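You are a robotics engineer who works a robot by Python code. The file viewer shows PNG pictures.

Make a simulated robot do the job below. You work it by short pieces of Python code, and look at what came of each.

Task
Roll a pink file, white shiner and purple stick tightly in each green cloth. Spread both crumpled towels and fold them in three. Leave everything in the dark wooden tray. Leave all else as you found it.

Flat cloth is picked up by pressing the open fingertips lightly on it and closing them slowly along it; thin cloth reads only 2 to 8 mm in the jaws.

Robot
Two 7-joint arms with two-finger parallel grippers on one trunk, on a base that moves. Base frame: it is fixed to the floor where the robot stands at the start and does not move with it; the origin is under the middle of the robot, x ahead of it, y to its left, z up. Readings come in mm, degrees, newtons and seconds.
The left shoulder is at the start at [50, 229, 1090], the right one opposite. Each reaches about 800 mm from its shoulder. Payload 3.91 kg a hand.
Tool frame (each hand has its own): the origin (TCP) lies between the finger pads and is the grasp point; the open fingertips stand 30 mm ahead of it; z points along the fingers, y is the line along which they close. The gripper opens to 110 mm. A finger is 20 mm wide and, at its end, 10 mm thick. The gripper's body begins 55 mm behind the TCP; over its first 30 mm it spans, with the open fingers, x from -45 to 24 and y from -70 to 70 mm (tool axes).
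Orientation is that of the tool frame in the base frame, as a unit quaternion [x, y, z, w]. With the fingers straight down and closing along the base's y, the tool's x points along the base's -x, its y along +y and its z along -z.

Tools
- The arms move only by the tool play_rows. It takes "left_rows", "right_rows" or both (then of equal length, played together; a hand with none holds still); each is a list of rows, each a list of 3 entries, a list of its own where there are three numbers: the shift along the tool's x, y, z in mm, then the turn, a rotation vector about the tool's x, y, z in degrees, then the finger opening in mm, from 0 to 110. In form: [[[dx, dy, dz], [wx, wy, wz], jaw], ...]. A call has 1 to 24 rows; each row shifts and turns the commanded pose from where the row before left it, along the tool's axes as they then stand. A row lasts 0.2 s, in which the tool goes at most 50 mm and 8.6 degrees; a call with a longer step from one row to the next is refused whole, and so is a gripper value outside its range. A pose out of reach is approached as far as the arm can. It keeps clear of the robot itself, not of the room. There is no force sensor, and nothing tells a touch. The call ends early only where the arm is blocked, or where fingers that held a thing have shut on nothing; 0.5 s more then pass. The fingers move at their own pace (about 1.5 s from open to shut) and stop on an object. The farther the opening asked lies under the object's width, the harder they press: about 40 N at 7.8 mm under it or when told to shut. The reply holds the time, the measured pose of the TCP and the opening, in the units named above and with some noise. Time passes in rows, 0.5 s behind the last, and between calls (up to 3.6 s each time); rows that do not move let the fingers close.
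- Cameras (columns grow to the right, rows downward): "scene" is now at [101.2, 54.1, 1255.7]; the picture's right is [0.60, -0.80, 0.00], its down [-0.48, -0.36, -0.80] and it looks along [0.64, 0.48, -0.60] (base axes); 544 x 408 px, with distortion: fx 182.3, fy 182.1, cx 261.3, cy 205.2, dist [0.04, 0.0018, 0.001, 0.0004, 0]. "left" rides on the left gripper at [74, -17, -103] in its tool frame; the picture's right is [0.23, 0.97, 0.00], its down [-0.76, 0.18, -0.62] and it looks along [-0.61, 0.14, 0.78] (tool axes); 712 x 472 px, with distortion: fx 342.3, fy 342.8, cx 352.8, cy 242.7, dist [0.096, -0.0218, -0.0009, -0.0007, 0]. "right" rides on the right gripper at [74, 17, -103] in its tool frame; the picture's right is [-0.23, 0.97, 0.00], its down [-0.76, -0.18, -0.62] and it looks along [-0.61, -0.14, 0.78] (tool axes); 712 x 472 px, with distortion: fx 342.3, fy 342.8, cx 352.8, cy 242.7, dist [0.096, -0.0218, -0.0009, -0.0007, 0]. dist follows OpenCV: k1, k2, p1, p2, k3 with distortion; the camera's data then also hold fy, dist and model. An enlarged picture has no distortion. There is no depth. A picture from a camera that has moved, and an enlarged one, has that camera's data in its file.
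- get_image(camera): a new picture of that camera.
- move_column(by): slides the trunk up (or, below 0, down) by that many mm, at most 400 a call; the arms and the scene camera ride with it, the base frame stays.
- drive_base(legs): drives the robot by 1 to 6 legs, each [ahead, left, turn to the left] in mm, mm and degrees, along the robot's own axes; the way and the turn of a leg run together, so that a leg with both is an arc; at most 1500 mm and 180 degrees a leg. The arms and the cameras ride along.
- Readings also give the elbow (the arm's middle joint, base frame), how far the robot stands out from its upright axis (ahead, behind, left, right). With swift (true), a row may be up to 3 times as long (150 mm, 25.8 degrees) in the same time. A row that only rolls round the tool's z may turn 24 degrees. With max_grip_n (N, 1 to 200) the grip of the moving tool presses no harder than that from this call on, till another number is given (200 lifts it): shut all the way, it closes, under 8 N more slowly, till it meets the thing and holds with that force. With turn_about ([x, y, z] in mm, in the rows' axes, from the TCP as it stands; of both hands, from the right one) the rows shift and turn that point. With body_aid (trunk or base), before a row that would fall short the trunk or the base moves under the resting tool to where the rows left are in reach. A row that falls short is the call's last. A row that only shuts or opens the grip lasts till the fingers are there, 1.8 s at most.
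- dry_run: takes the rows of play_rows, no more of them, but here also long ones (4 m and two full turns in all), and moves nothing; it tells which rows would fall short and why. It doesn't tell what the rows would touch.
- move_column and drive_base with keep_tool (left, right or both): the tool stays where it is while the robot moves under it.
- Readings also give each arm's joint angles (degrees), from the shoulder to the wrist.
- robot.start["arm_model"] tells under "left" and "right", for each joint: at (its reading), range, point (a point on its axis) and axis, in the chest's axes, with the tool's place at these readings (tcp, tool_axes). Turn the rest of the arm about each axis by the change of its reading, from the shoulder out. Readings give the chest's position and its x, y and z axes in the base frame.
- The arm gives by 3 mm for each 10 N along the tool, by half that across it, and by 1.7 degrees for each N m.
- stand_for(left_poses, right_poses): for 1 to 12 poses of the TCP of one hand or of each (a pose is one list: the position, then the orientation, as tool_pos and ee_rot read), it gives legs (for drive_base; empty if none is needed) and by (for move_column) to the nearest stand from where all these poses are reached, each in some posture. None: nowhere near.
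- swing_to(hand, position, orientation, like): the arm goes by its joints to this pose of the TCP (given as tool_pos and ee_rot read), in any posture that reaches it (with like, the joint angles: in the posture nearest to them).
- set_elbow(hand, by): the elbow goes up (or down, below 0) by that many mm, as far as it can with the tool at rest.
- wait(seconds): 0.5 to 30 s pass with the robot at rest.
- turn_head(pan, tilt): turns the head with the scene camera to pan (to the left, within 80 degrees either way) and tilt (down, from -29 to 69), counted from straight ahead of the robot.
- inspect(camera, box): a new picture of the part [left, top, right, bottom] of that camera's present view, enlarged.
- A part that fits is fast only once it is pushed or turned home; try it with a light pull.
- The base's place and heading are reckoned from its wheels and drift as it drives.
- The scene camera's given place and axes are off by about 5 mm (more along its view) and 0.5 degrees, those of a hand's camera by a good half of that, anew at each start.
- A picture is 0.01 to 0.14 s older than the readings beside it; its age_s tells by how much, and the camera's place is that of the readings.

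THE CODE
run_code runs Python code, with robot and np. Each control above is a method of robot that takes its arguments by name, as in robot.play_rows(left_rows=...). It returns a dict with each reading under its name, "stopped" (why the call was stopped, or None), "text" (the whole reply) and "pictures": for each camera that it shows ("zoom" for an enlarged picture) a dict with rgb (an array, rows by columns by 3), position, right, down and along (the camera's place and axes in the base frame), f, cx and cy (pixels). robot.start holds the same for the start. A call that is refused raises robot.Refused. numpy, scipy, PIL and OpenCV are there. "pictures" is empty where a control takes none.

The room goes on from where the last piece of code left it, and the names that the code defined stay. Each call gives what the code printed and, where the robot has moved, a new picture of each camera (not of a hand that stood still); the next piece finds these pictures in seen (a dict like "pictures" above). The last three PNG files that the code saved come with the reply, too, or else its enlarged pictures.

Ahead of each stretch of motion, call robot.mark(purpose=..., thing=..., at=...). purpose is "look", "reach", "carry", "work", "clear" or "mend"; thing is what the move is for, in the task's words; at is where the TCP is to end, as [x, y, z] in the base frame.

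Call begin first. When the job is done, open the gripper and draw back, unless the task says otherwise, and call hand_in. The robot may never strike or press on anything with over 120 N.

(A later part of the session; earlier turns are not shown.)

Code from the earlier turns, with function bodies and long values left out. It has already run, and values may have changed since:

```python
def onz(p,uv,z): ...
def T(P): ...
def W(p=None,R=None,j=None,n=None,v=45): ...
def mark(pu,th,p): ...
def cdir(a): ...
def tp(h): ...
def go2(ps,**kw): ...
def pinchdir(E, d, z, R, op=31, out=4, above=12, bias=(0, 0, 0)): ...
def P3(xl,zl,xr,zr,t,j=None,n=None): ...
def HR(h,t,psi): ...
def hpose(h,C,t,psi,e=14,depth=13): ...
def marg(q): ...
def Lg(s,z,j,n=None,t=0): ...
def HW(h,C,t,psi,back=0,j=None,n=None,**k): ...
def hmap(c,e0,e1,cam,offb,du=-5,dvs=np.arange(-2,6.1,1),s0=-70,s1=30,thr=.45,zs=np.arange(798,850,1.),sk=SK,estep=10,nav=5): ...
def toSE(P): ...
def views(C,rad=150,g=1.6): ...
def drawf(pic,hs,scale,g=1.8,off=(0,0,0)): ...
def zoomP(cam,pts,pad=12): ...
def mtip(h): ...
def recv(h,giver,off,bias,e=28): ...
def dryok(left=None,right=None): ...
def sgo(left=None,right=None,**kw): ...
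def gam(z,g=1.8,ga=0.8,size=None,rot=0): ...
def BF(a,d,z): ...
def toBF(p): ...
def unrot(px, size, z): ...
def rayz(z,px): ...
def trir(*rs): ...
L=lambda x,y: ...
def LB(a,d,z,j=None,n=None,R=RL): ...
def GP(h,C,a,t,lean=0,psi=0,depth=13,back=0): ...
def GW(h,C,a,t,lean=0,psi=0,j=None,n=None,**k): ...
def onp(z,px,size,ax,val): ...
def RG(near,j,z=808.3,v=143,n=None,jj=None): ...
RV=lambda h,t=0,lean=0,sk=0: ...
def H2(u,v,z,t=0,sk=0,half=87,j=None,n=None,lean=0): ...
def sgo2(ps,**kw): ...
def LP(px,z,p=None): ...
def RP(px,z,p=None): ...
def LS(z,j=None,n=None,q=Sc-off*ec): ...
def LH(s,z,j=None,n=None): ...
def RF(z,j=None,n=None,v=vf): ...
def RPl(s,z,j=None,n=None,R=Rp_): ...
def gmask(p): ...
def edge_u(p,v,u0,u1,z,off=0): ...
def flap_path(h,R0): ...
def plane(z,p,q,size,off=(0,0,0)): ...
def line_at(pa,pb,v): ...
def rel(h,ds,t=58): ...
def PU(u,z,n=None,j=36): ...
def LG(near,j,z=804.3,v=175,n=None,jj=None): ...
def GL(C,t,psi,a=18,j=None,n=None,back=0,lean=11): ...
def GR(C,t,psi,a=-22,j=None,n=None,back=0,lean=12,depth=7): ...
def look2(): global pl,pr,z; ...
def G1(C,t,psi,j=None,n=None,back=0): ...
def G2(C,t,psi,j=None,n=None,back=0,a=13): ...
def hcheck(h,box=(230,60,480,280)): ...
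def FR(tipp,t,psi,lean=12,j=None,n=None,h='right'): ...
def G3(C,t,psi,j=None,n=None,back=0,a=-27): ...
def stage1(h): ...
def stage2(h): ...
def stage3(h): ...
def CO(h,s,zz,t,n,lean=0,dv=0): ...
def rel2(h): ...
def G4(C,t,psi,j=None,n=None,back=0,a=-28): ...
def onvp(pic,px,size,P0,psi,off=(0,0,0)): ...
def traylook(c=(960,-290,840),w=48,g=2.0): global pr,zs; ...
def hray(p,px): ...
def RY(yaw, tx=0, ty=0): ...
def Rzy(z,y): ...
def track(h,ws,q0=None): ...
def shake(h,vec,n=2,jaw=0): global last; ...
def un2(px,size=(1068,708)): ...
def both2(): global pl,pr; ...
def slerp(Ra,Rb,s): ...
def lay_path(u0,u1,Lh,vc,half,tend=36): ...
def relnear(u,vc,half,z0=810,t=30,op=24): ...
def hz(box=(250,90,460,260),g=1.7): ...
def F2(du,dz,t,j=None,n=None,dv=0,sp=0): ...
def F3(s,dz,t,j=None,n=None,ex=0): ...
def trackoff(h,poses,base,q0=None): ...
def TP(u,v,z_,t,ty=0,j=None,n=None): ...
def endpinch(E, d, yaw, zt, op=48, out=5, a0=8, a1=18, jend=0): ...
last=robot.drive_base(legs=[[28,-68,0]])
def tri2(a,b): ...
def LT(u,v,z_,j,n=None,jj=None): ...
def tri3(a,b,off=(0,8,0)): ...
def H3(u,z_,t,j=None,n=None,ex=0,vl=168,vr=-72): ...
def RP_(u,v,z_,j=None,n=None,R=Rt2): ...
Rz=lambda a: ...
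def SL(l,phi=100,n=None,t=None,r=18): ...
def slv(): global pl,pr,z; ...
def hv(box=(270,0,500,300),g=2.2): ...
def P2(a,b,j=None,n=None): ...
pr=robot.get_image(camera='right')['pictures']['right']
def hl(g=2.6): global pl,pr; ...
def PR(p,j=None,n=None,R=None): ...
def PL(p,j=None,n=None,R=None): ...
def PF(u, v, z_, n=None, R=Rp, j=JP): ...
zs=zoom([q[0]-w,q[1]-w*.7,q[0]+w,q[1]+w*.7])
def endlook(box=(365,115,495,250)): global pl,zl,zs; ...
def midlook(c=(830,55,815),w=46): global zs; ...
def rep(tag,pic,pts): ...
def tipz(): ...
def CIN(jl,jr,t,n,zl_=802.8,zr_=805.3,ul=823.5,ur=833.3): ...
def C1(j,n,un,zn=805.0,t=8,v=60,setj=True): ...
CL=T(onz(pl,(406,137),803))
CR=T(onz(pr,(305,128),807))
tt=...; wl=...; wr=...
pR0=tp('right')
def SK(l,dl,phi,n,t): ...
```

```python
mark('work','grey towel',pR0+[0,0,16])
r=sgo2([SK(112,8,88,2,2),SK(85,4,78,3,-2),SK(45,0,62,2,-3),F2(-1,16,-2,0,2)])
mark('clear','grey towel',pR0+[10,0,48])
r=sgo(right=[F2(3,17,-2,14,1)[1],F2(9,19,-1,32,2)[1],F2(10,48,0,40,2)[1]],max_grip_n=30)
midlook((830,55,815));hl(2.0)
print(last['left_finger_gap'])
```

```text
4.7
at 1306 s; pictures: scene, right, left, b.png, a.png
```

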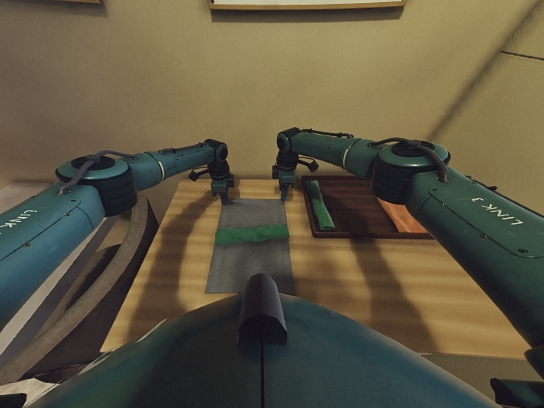

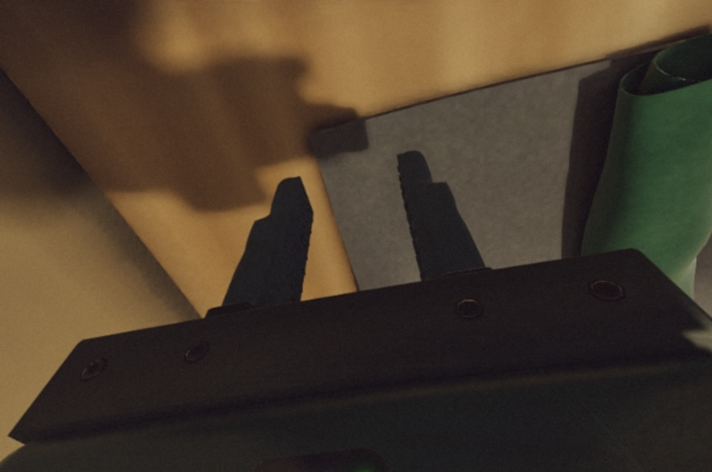

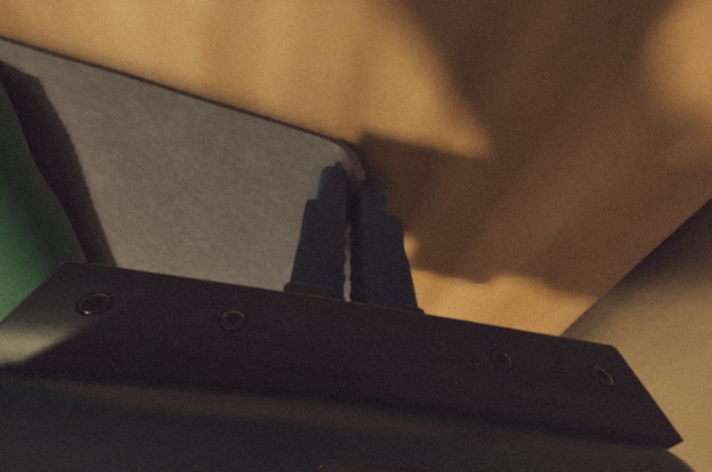

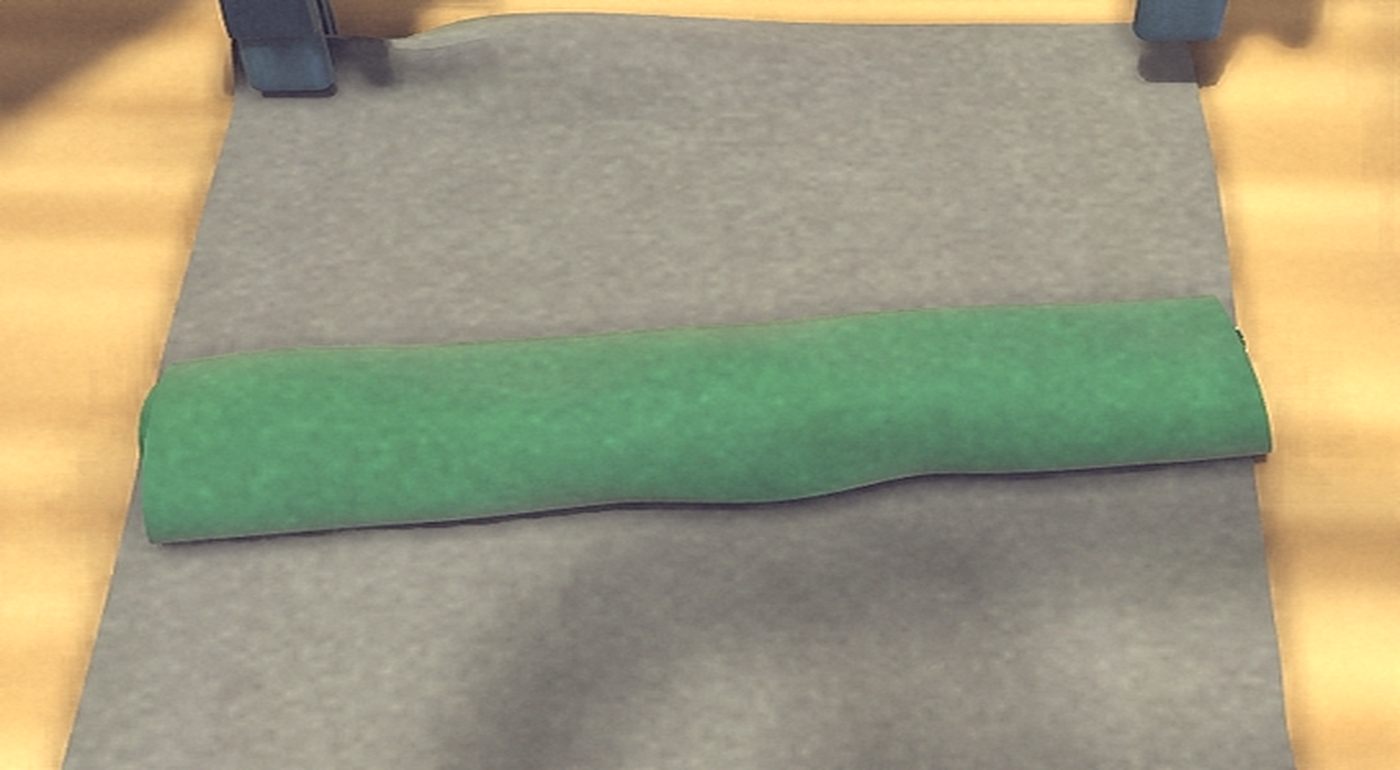

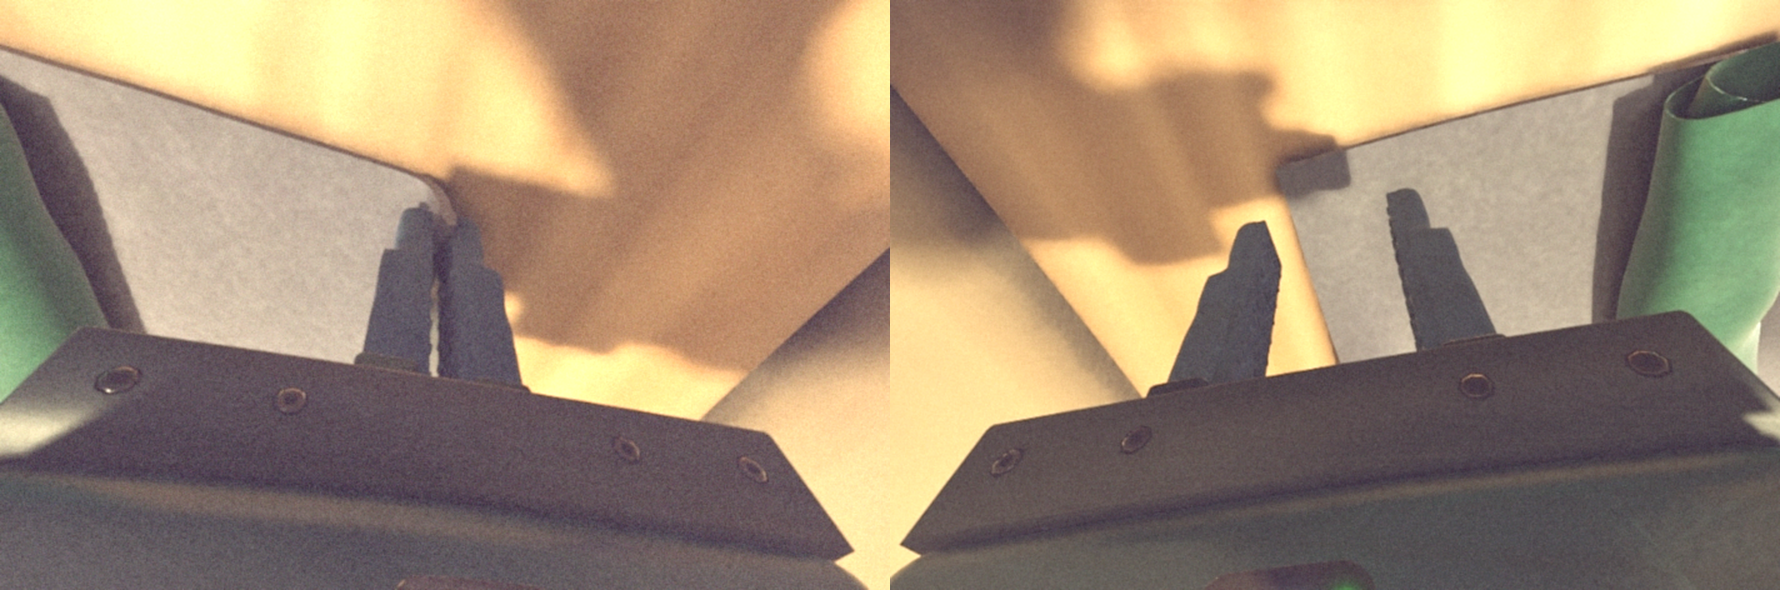

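```python
pts={}
for k,px,zz in[('fl',(150,543),813),('fm',(700,502),813),('fr',(1268,453),815),('rl',(165,365),822),('rm',(700,325),824),('rr',(1215,296),826)]:
    pts[k]=onp(zs,px,(1400,770),2,zz);print(k,pts[k])
cl=(pts['fl']+pts['rl'])/2;cr=(pts['fr']+pts['rr'])/2;cm=(pts['fm']+pts['rm'])/2
sk=np.degrees(np.arctan2(cr[0]-cl[0],cl[1]-cr[1]));print(cl,cm,cr,sk)
Rg=RY(90+sk,0,0)
mark('reach','green cloth roll 2',(cm[0],62,808))
r=sgo(right=[RP_(900,-10,880,62,3,Rg),RP_(cm[0]+5,55,875,76,3,Rg),RP_(cm[0]-3,62,848,76,2,Rg)])
hl(2.2);print(mtip('right'))
```

```text
fl [780.  173.4 813. ]
fm [791.6  56.9 813. ]
fr [805.1 -67.2 815. ]
rl [836.1 176.8 822. ]
rm [847.6  57.4 824. ]
rr [855.3 -59.8 826. ]
[808.  175.1 817.5] [819.6  57.1 818.5] [830.2 -63.5 820.5] 5.312070519096311
[816.   61.6 846.3]
at 1308 s; pictures: scene, right, a.png
```

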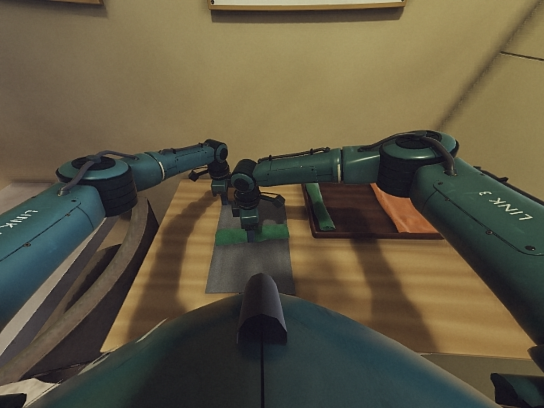

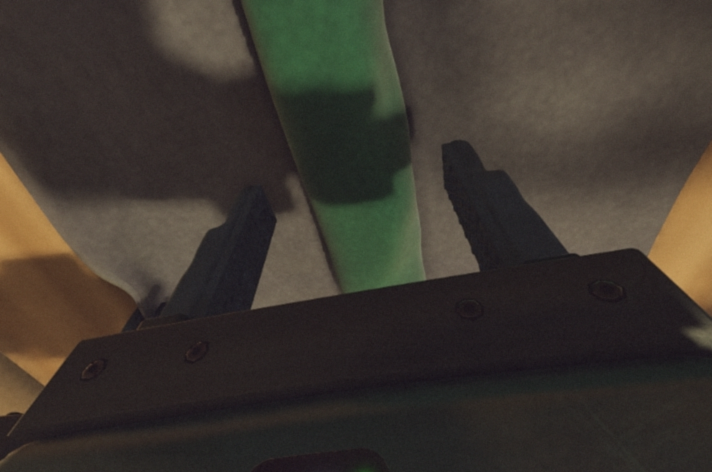

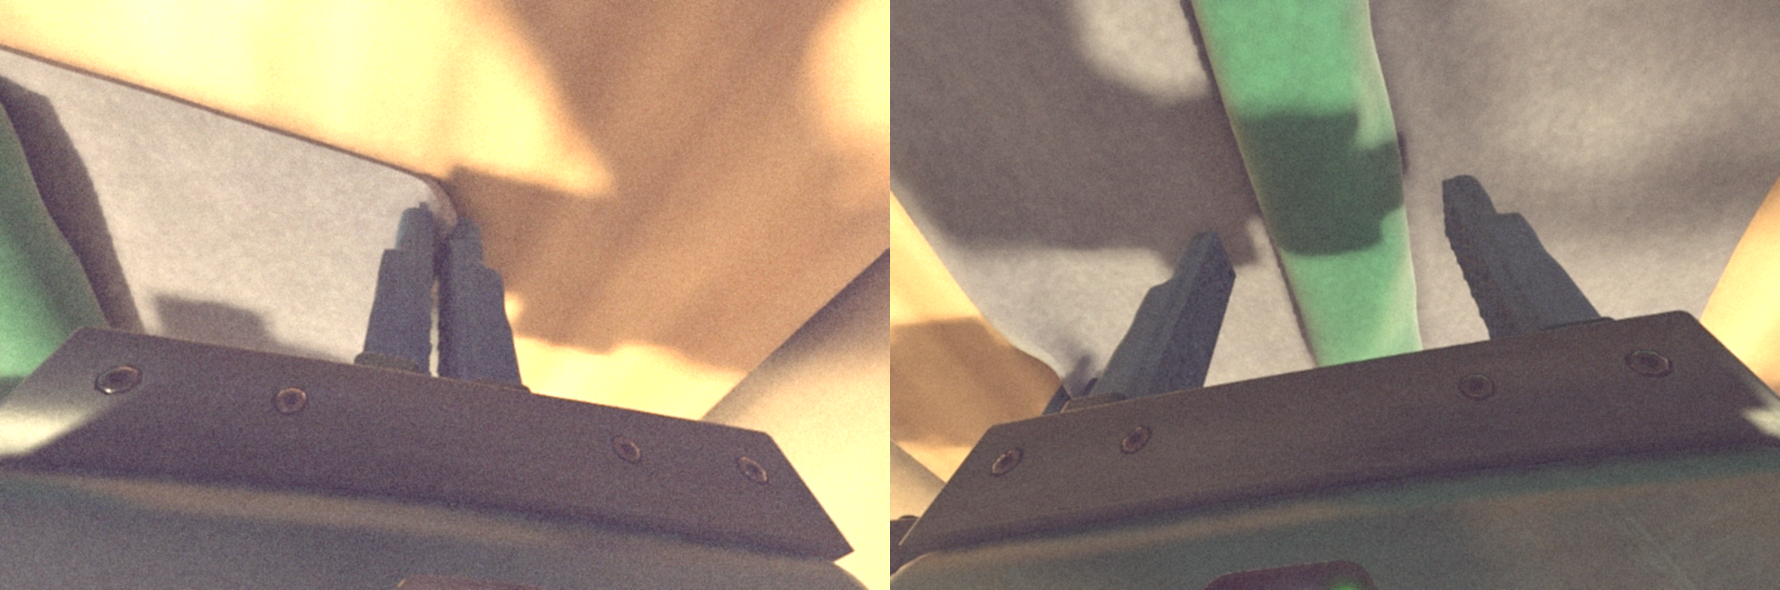

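```python
f_=T(onz(pr,(413,170),815));r_=T(onz(pr,(308,205),817));print(f_,r_)
uc=(f_[0]+r_[0])/2
ws=[RP_(uc,62,824,72,1,Rg),RP_(uc,62,807.8,70,2,Rg)]
for j in(64,58,53,48,44,40,36,32): ws.append(RP_(uc+(64-j)*0.2,62,807.6,j,1,Rg))
ws+=[RP_(uc+7,62,807.6,0,3,Rg),W(n=4)]
r=sgo(right=ws,max_grip_n=9)
print(mtip('right'),last['right_finger_gap'],last['left_finger_gap']);hl(2.2);midlook((825,55,815))
```

```text
[786.2  73.  815. ] [844.4  85.1 817. ]
[822.3  62.2 807. ] 27.3 4.7
at 1315 s; pictures: scene, right, a.png, b.png
```

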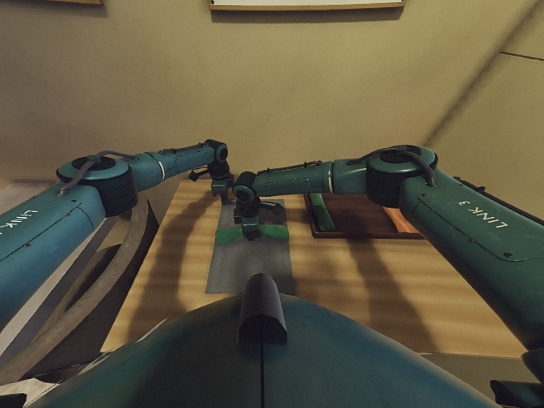

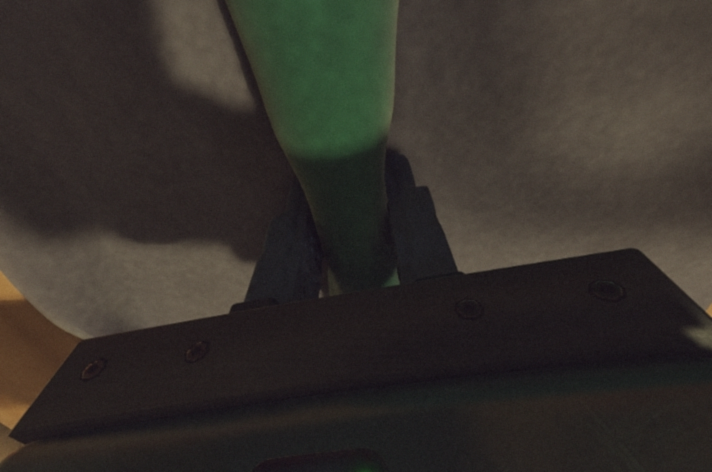

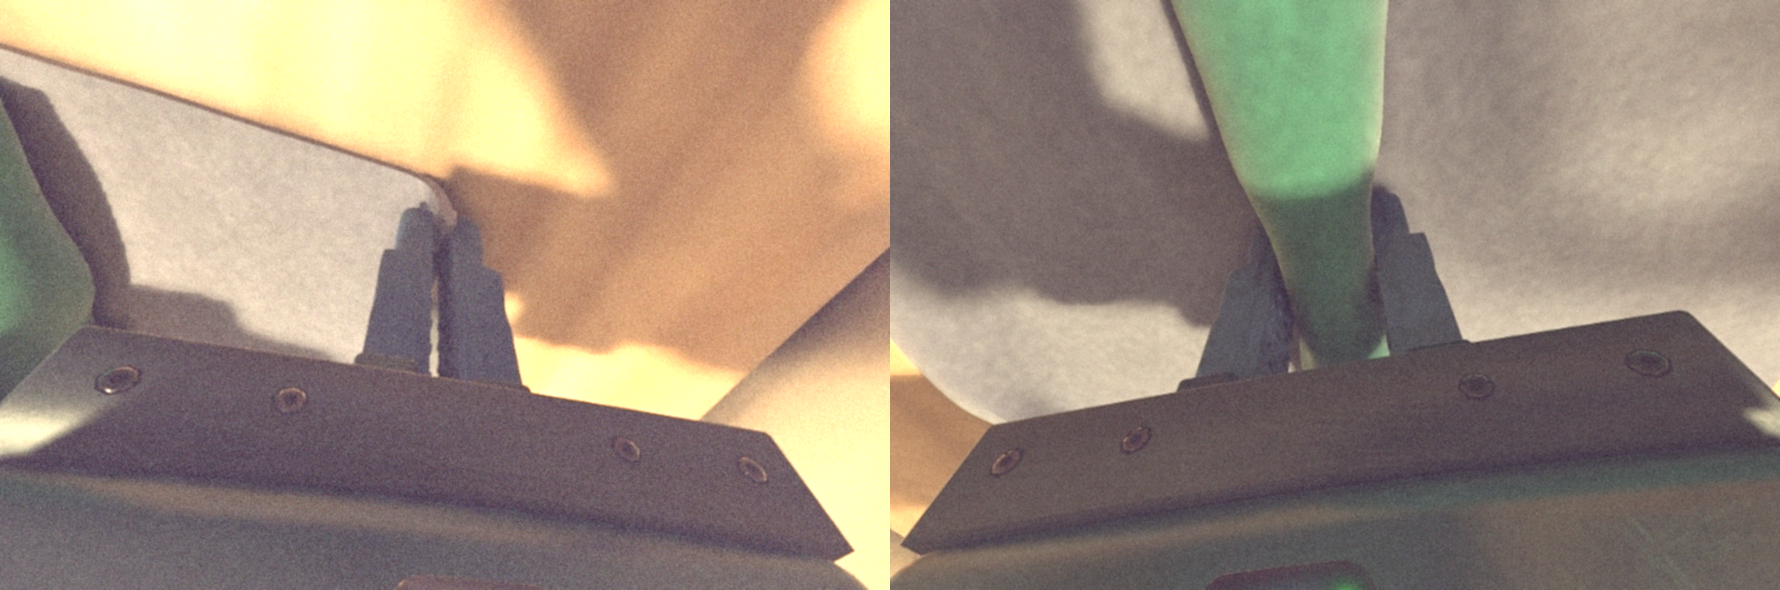

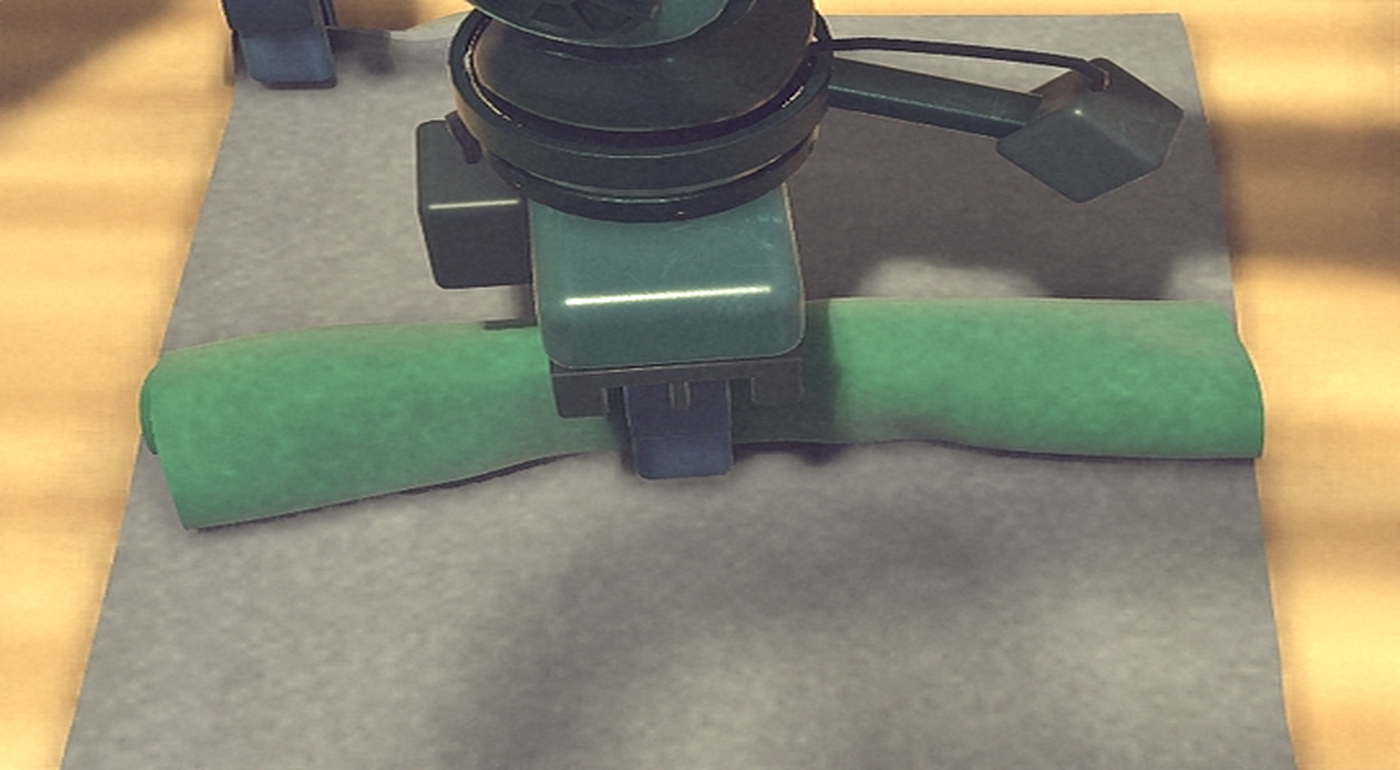

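```python
mark('carry','green cloth roll 2',(950,-258,812))
r=sgo(right=[RP_(uc+7,62,817,None,2,Rg),RP_(uc+8,60,838,None,2,Rg),RP_(uc+12,48,866,None,2,Rg)])
print(mtip('right'),last['right_finger_gap']);hl(2.2);midlook((825,50,850),50)
```

```text
[827.2  48.1 865.3] 27.3
at 1318 s; pictures: scene, right, a.png, b.png
```

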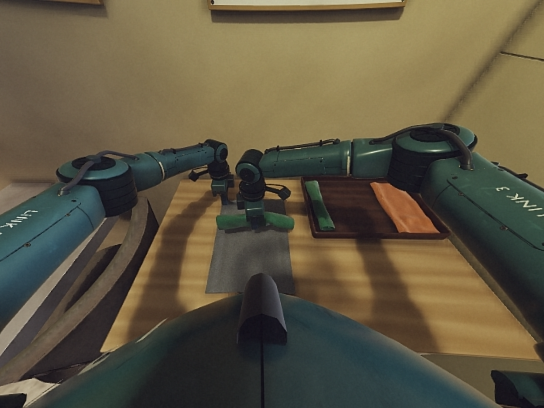

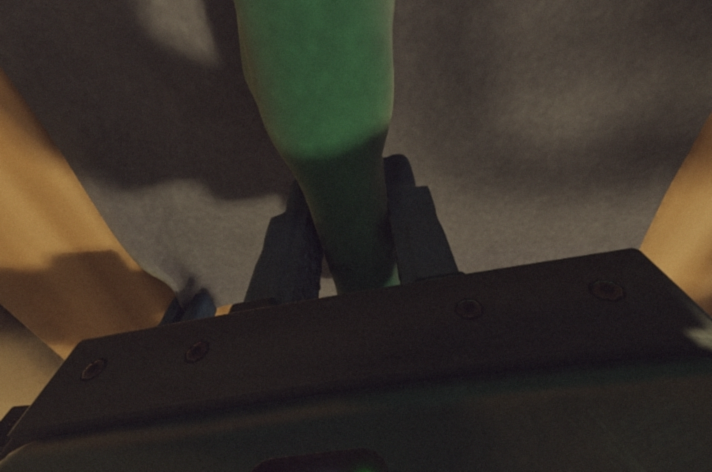

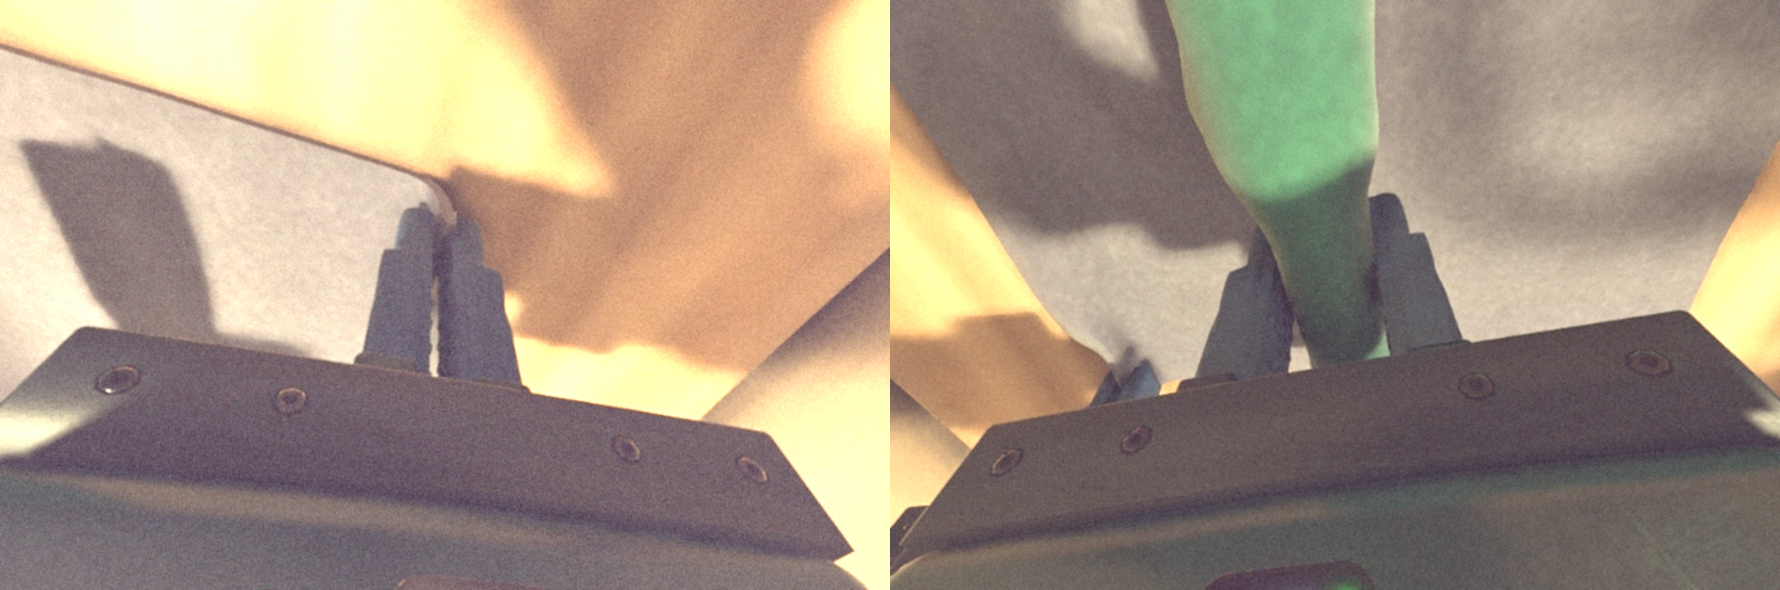

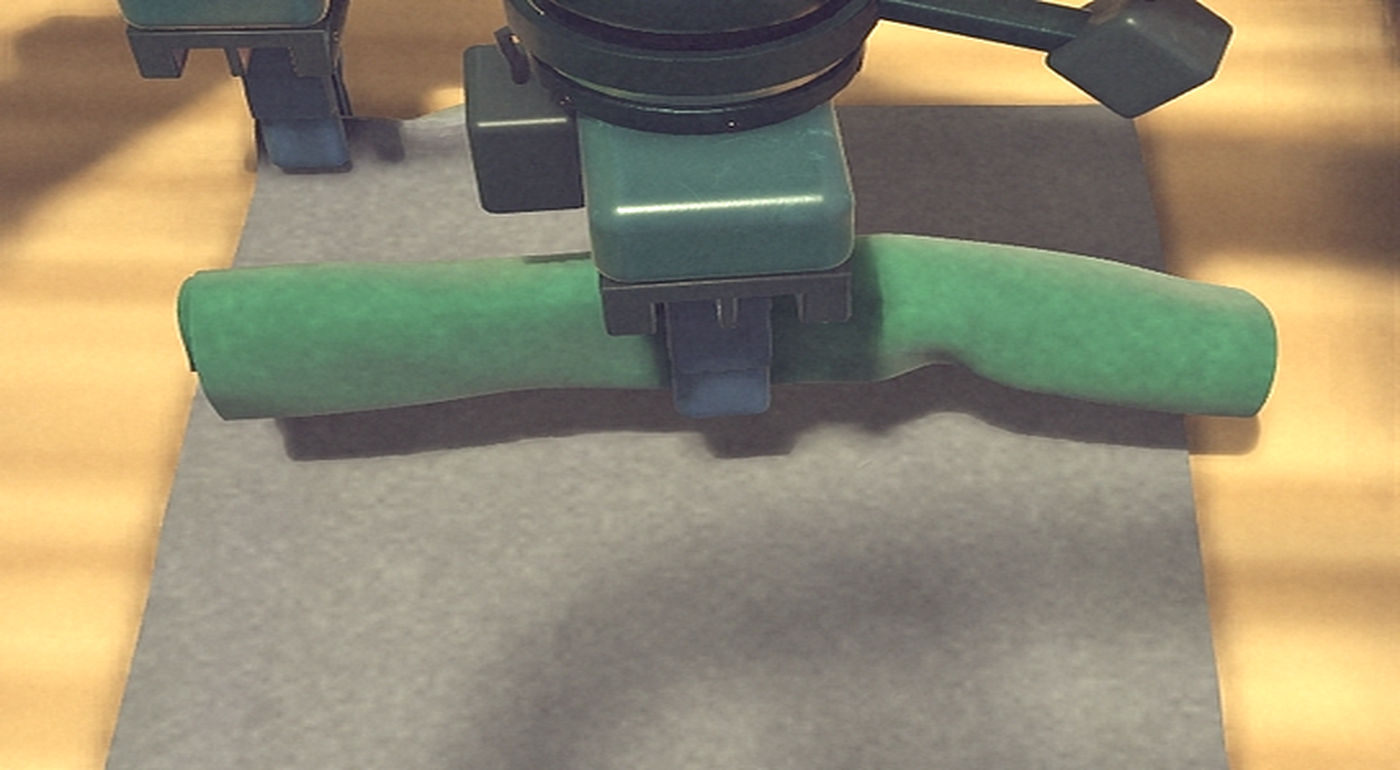

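```python
Rt=RY(180,0,0)
r=sgo(right=[RP_(850,-10,902,None,3,RY(110,0,0)),RP_(915,-170,915,None,6,RY(152,0,0)),RP_(946,-290,903,None,5,RY(178,0,0)),RP_(950,-325,882,None,2,Rt)])
print(mtip('right'),last['right_finger_gap'])
traylook((940,-270,840),38)
```

```text
[ 949.4 -324.8  881.1] 27.0
at 1327 s; pictures: scene, right, b.png, a.png
```

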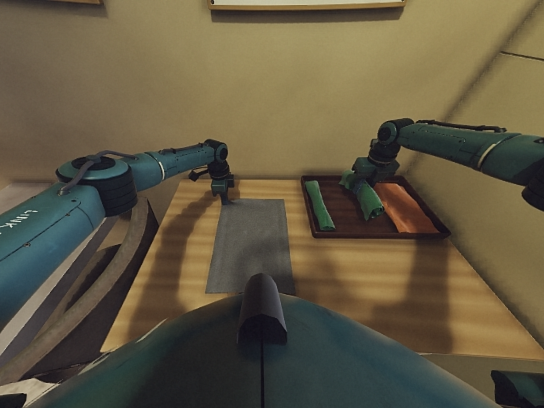

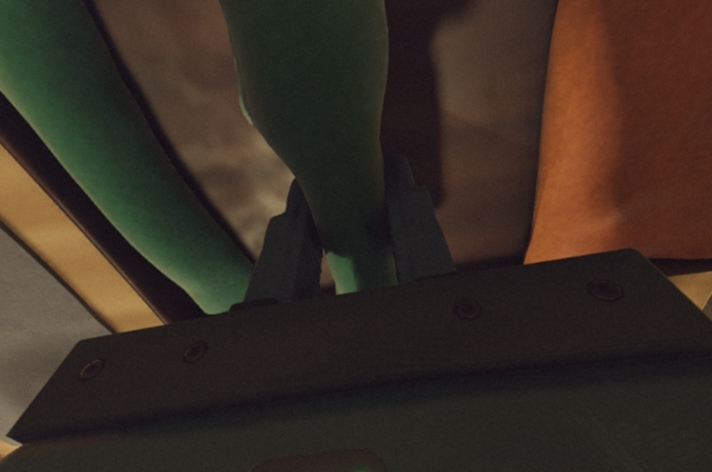

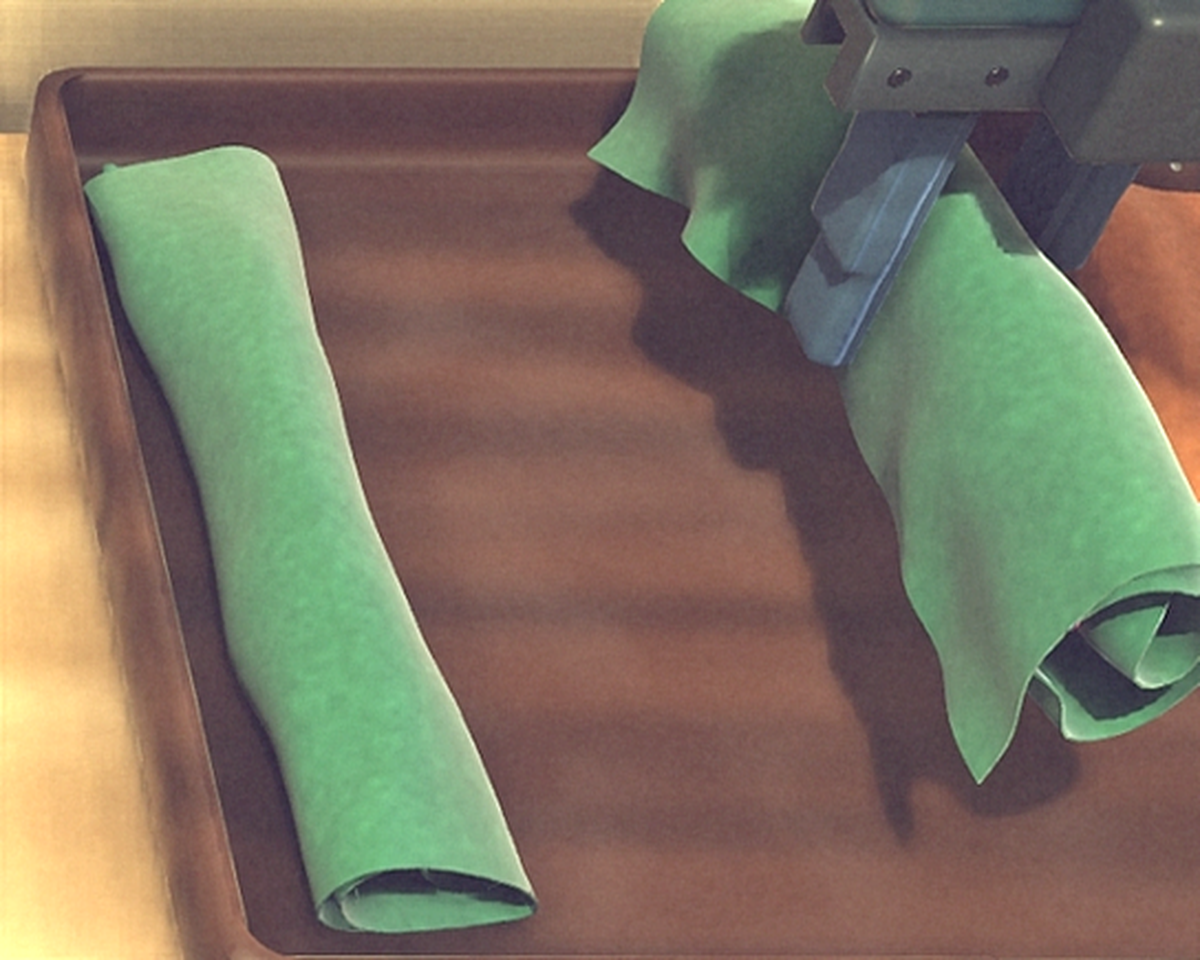

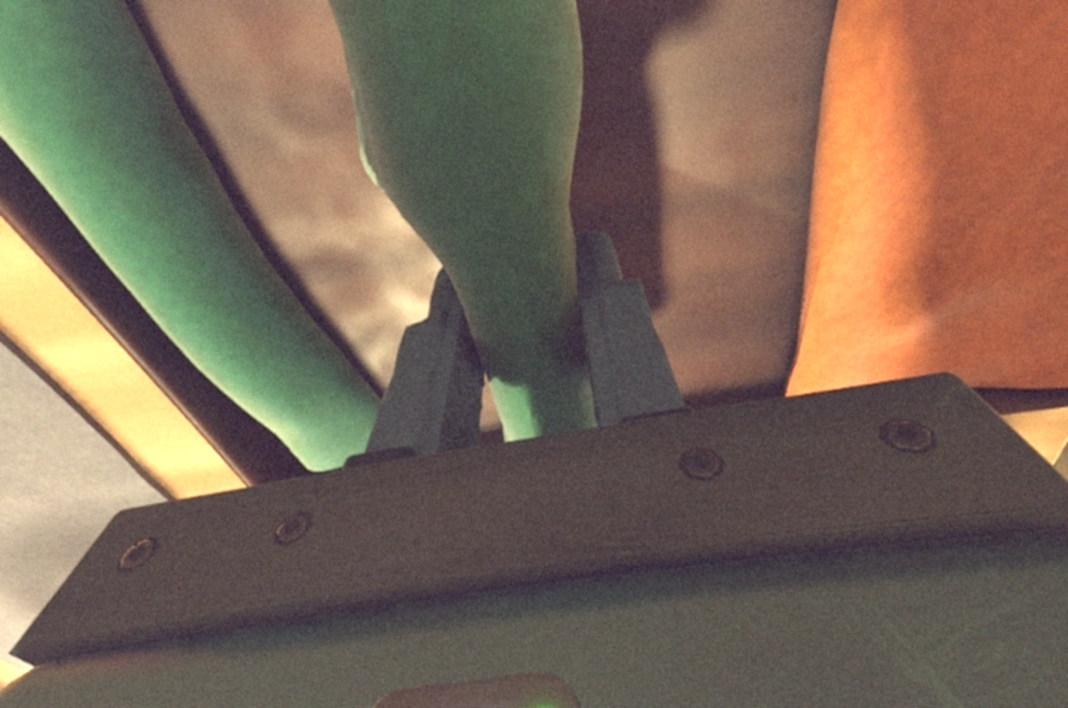

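```python
def RQ(ty,tx=0): return RY(180,tx,ty)
r=sgo(right=[RP_(950,-352,872,None,4,RQ(-26,4)),RP_(950,-356,858,None,2,RQ(-30,4)),RP_(950,-340,846,None,1,RQ(-30,4)),RP_(950,-322,837,None,1,RQ(-28,3)),RP_(950,-304,830,None,1,RQ(-24,2))])
print(mtip('right'),last['right_finger_gap'])
traylook((940,-270,830),38)
```

```text
[ 949.9 -304.6  829.1] 27.0
at 1333 s; pictures: scene, right, b.png, a.png
```

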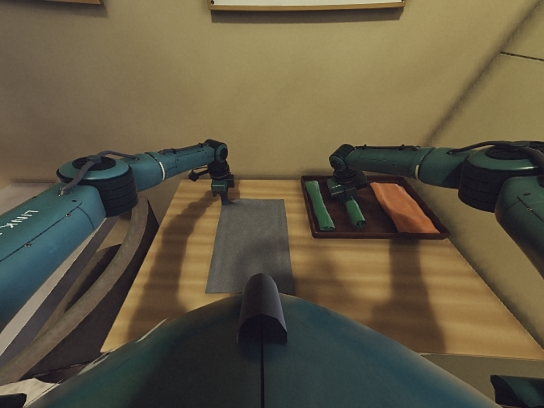

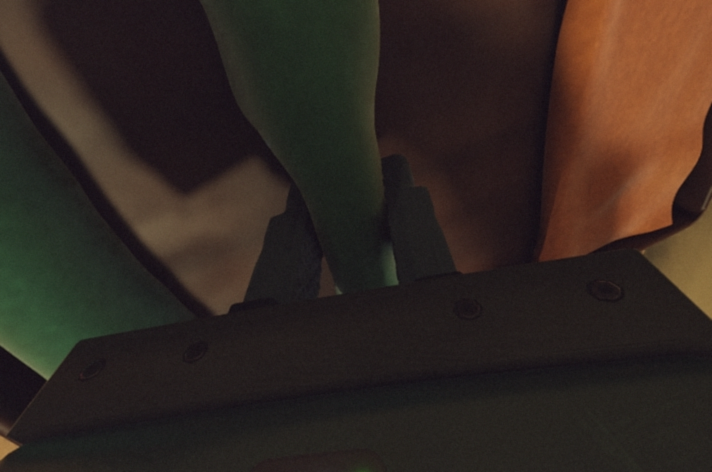

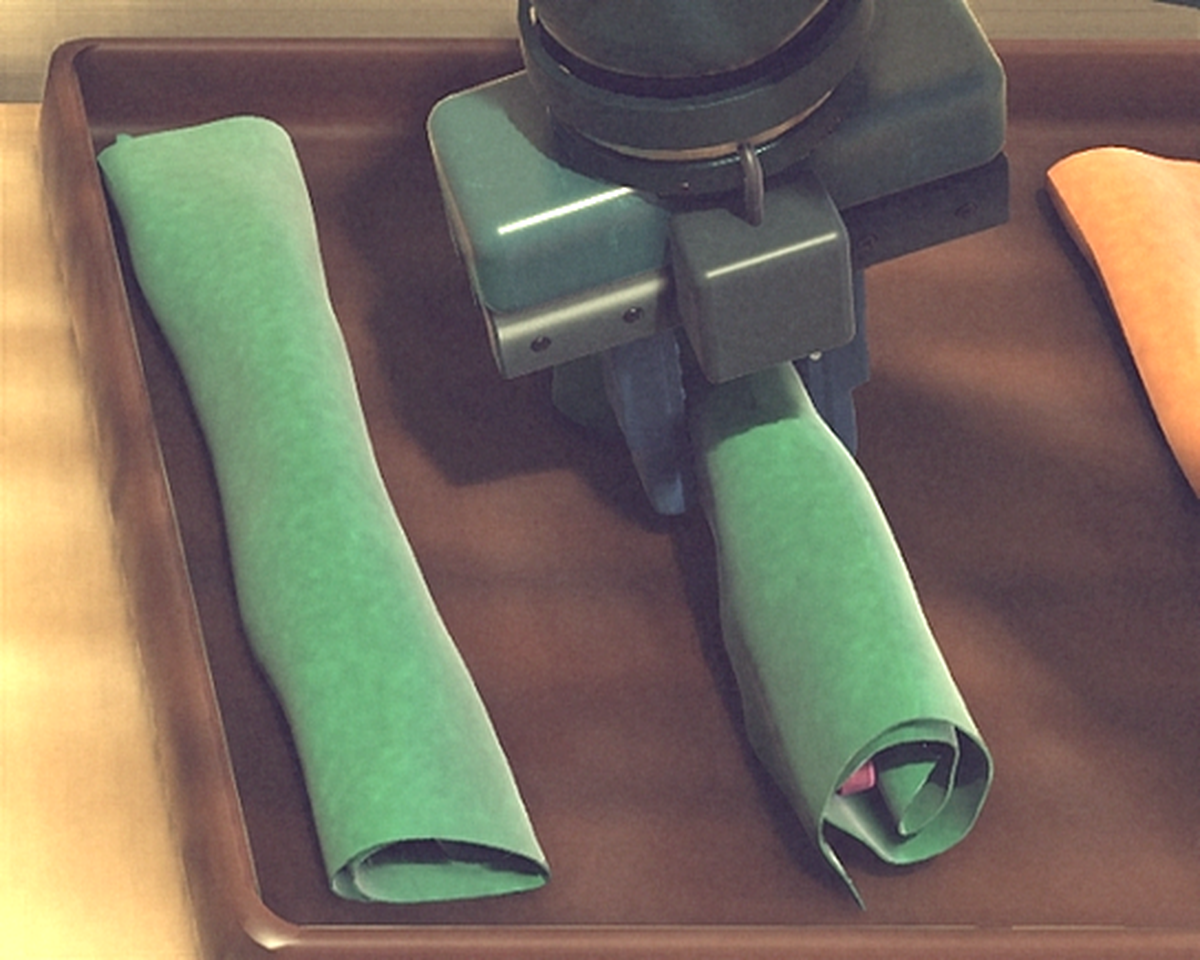

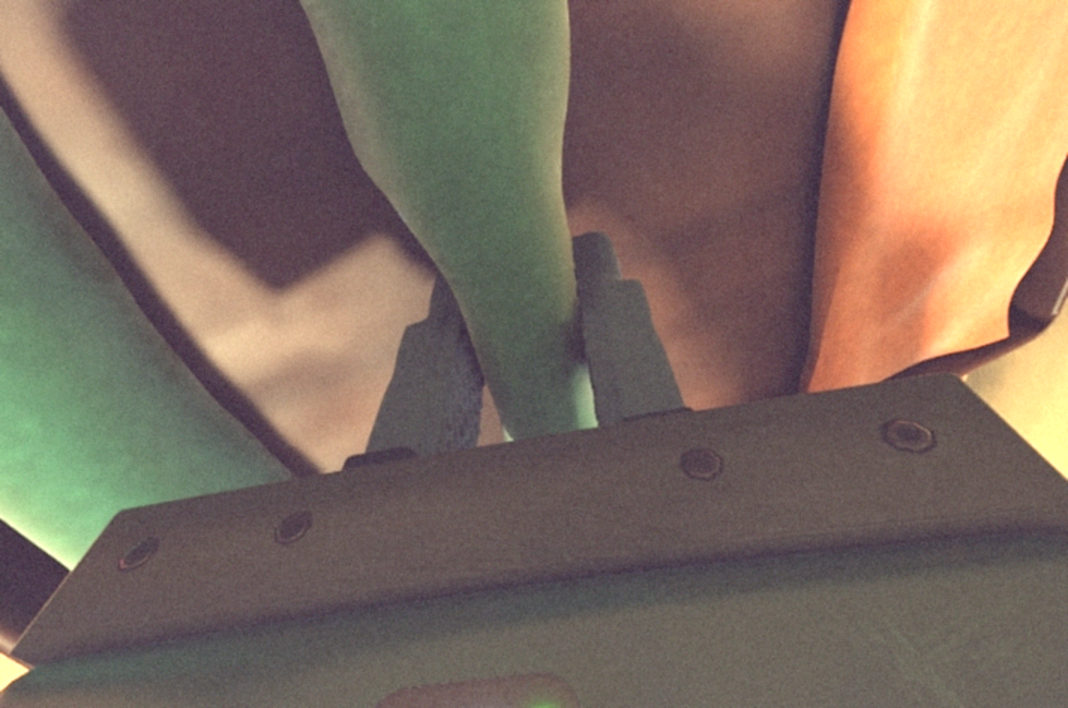

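```python
r=sgo(right=[RP_(950,-288,822,None,2,RQ(-17,1)),RP_(950,-273,815.5,None,2,RQ(-7)),RP_(950,-261,811.5,None,2,RQ(0))])
print(mtip('right'),last['right_finger_gap'])
traylook((940,-250,830),38)
```

```text
[ 948.9 -261.   811.1] 27.3
at 1336 s; pictures: scene, right, b.png, a.png
```

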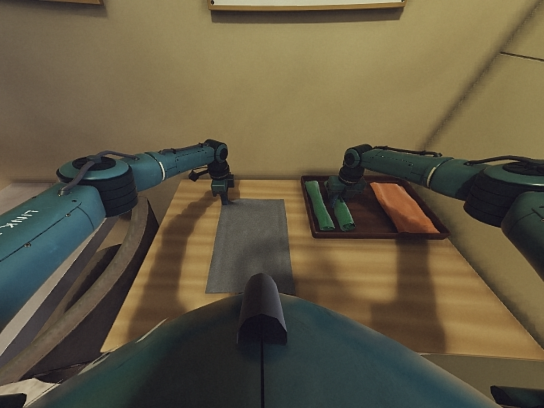

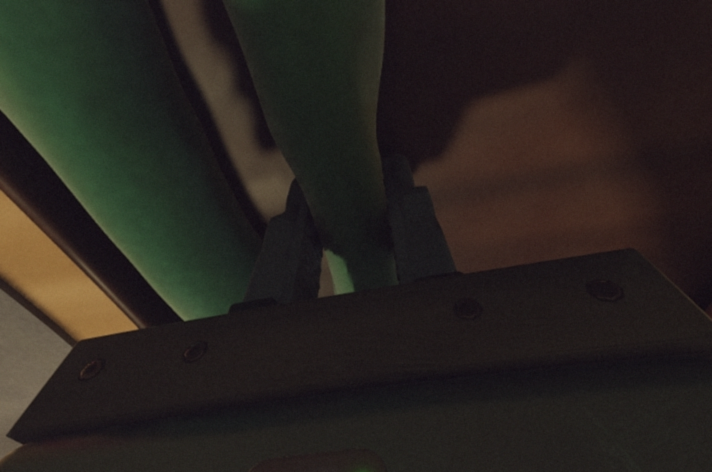

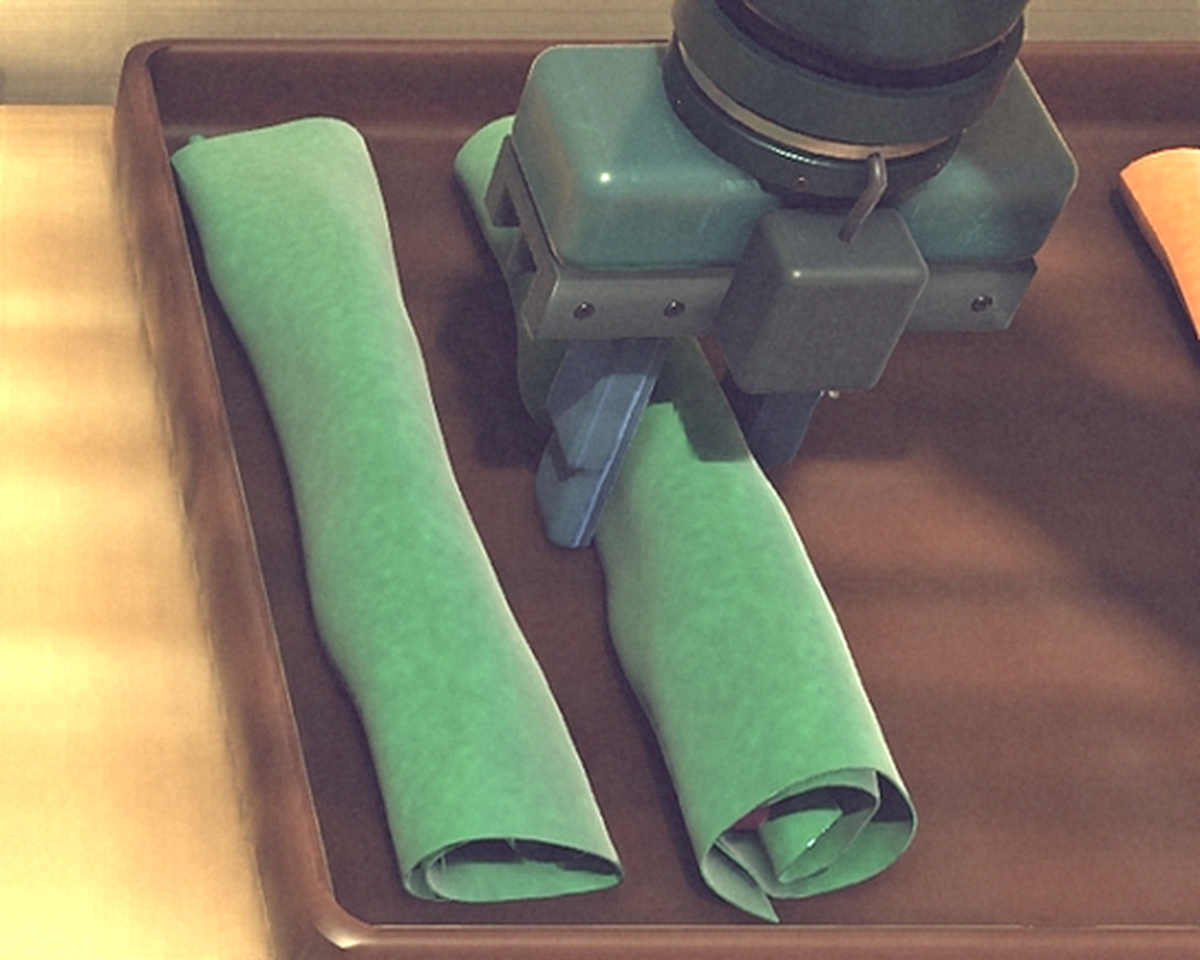

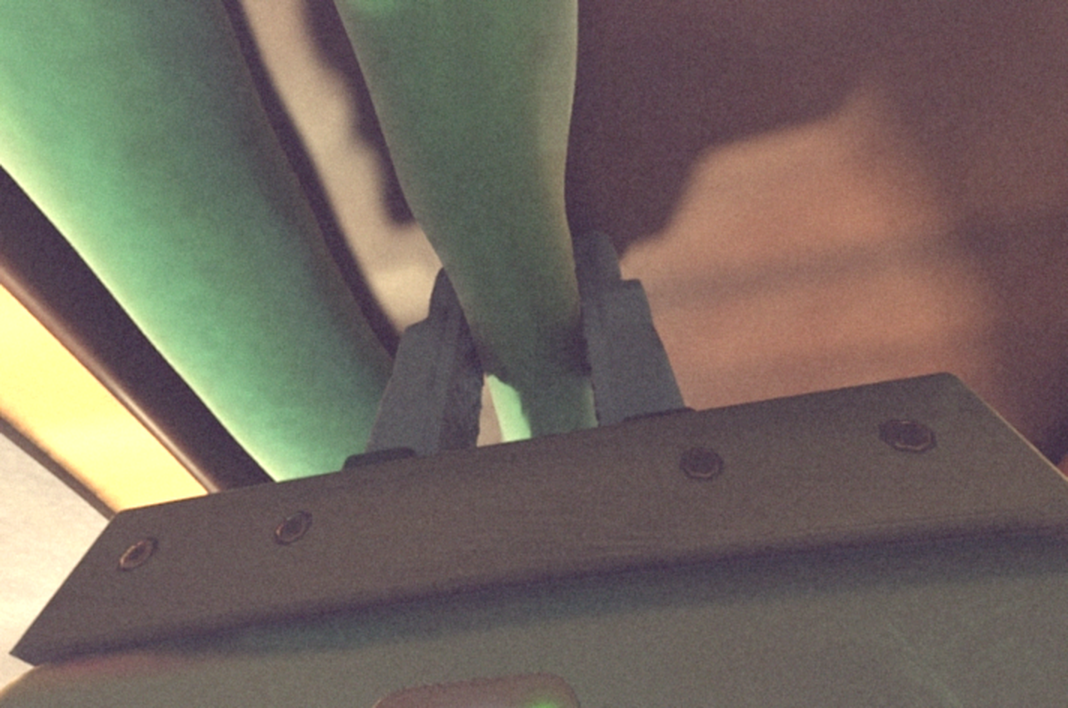

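```python
r=sgo(right=[RP_(951,-255,810.3,None,2,Rt)])
mark('clear','green cloth roll 2',(950,-170,905))
r=sgo(right=[RP_(951,-254,810.5,35,2,Rt),RP_(951,-254,811,43,2,Rt),RP_(951,-257,812,52,2,Rt),RP_(951,-261,814,61,2,Rt),RP_(951,-261,830,63,2,Rt),RP_(951,-259,868,63,2,Rt)],max_grip_n=20)
mark('reach','grey towel far corner',(972,-56,803))
b=RV('right',-1.5,0,0)
r=sgo(right=[RP_(955,-190,895,50,4,RY(145,0,0)),RP_(965,-95,882,38,5,RY(105,0,0)),RP_(970,-56,856,37,3,b)])
print(mtip('right'),last['right_finger_gap'])
traylook((940,-235,820),36)
```

```text
[969.3 -55.9 854.7] 36.7
at 1357 s; pictures: scene, right, b.png, a.png
```

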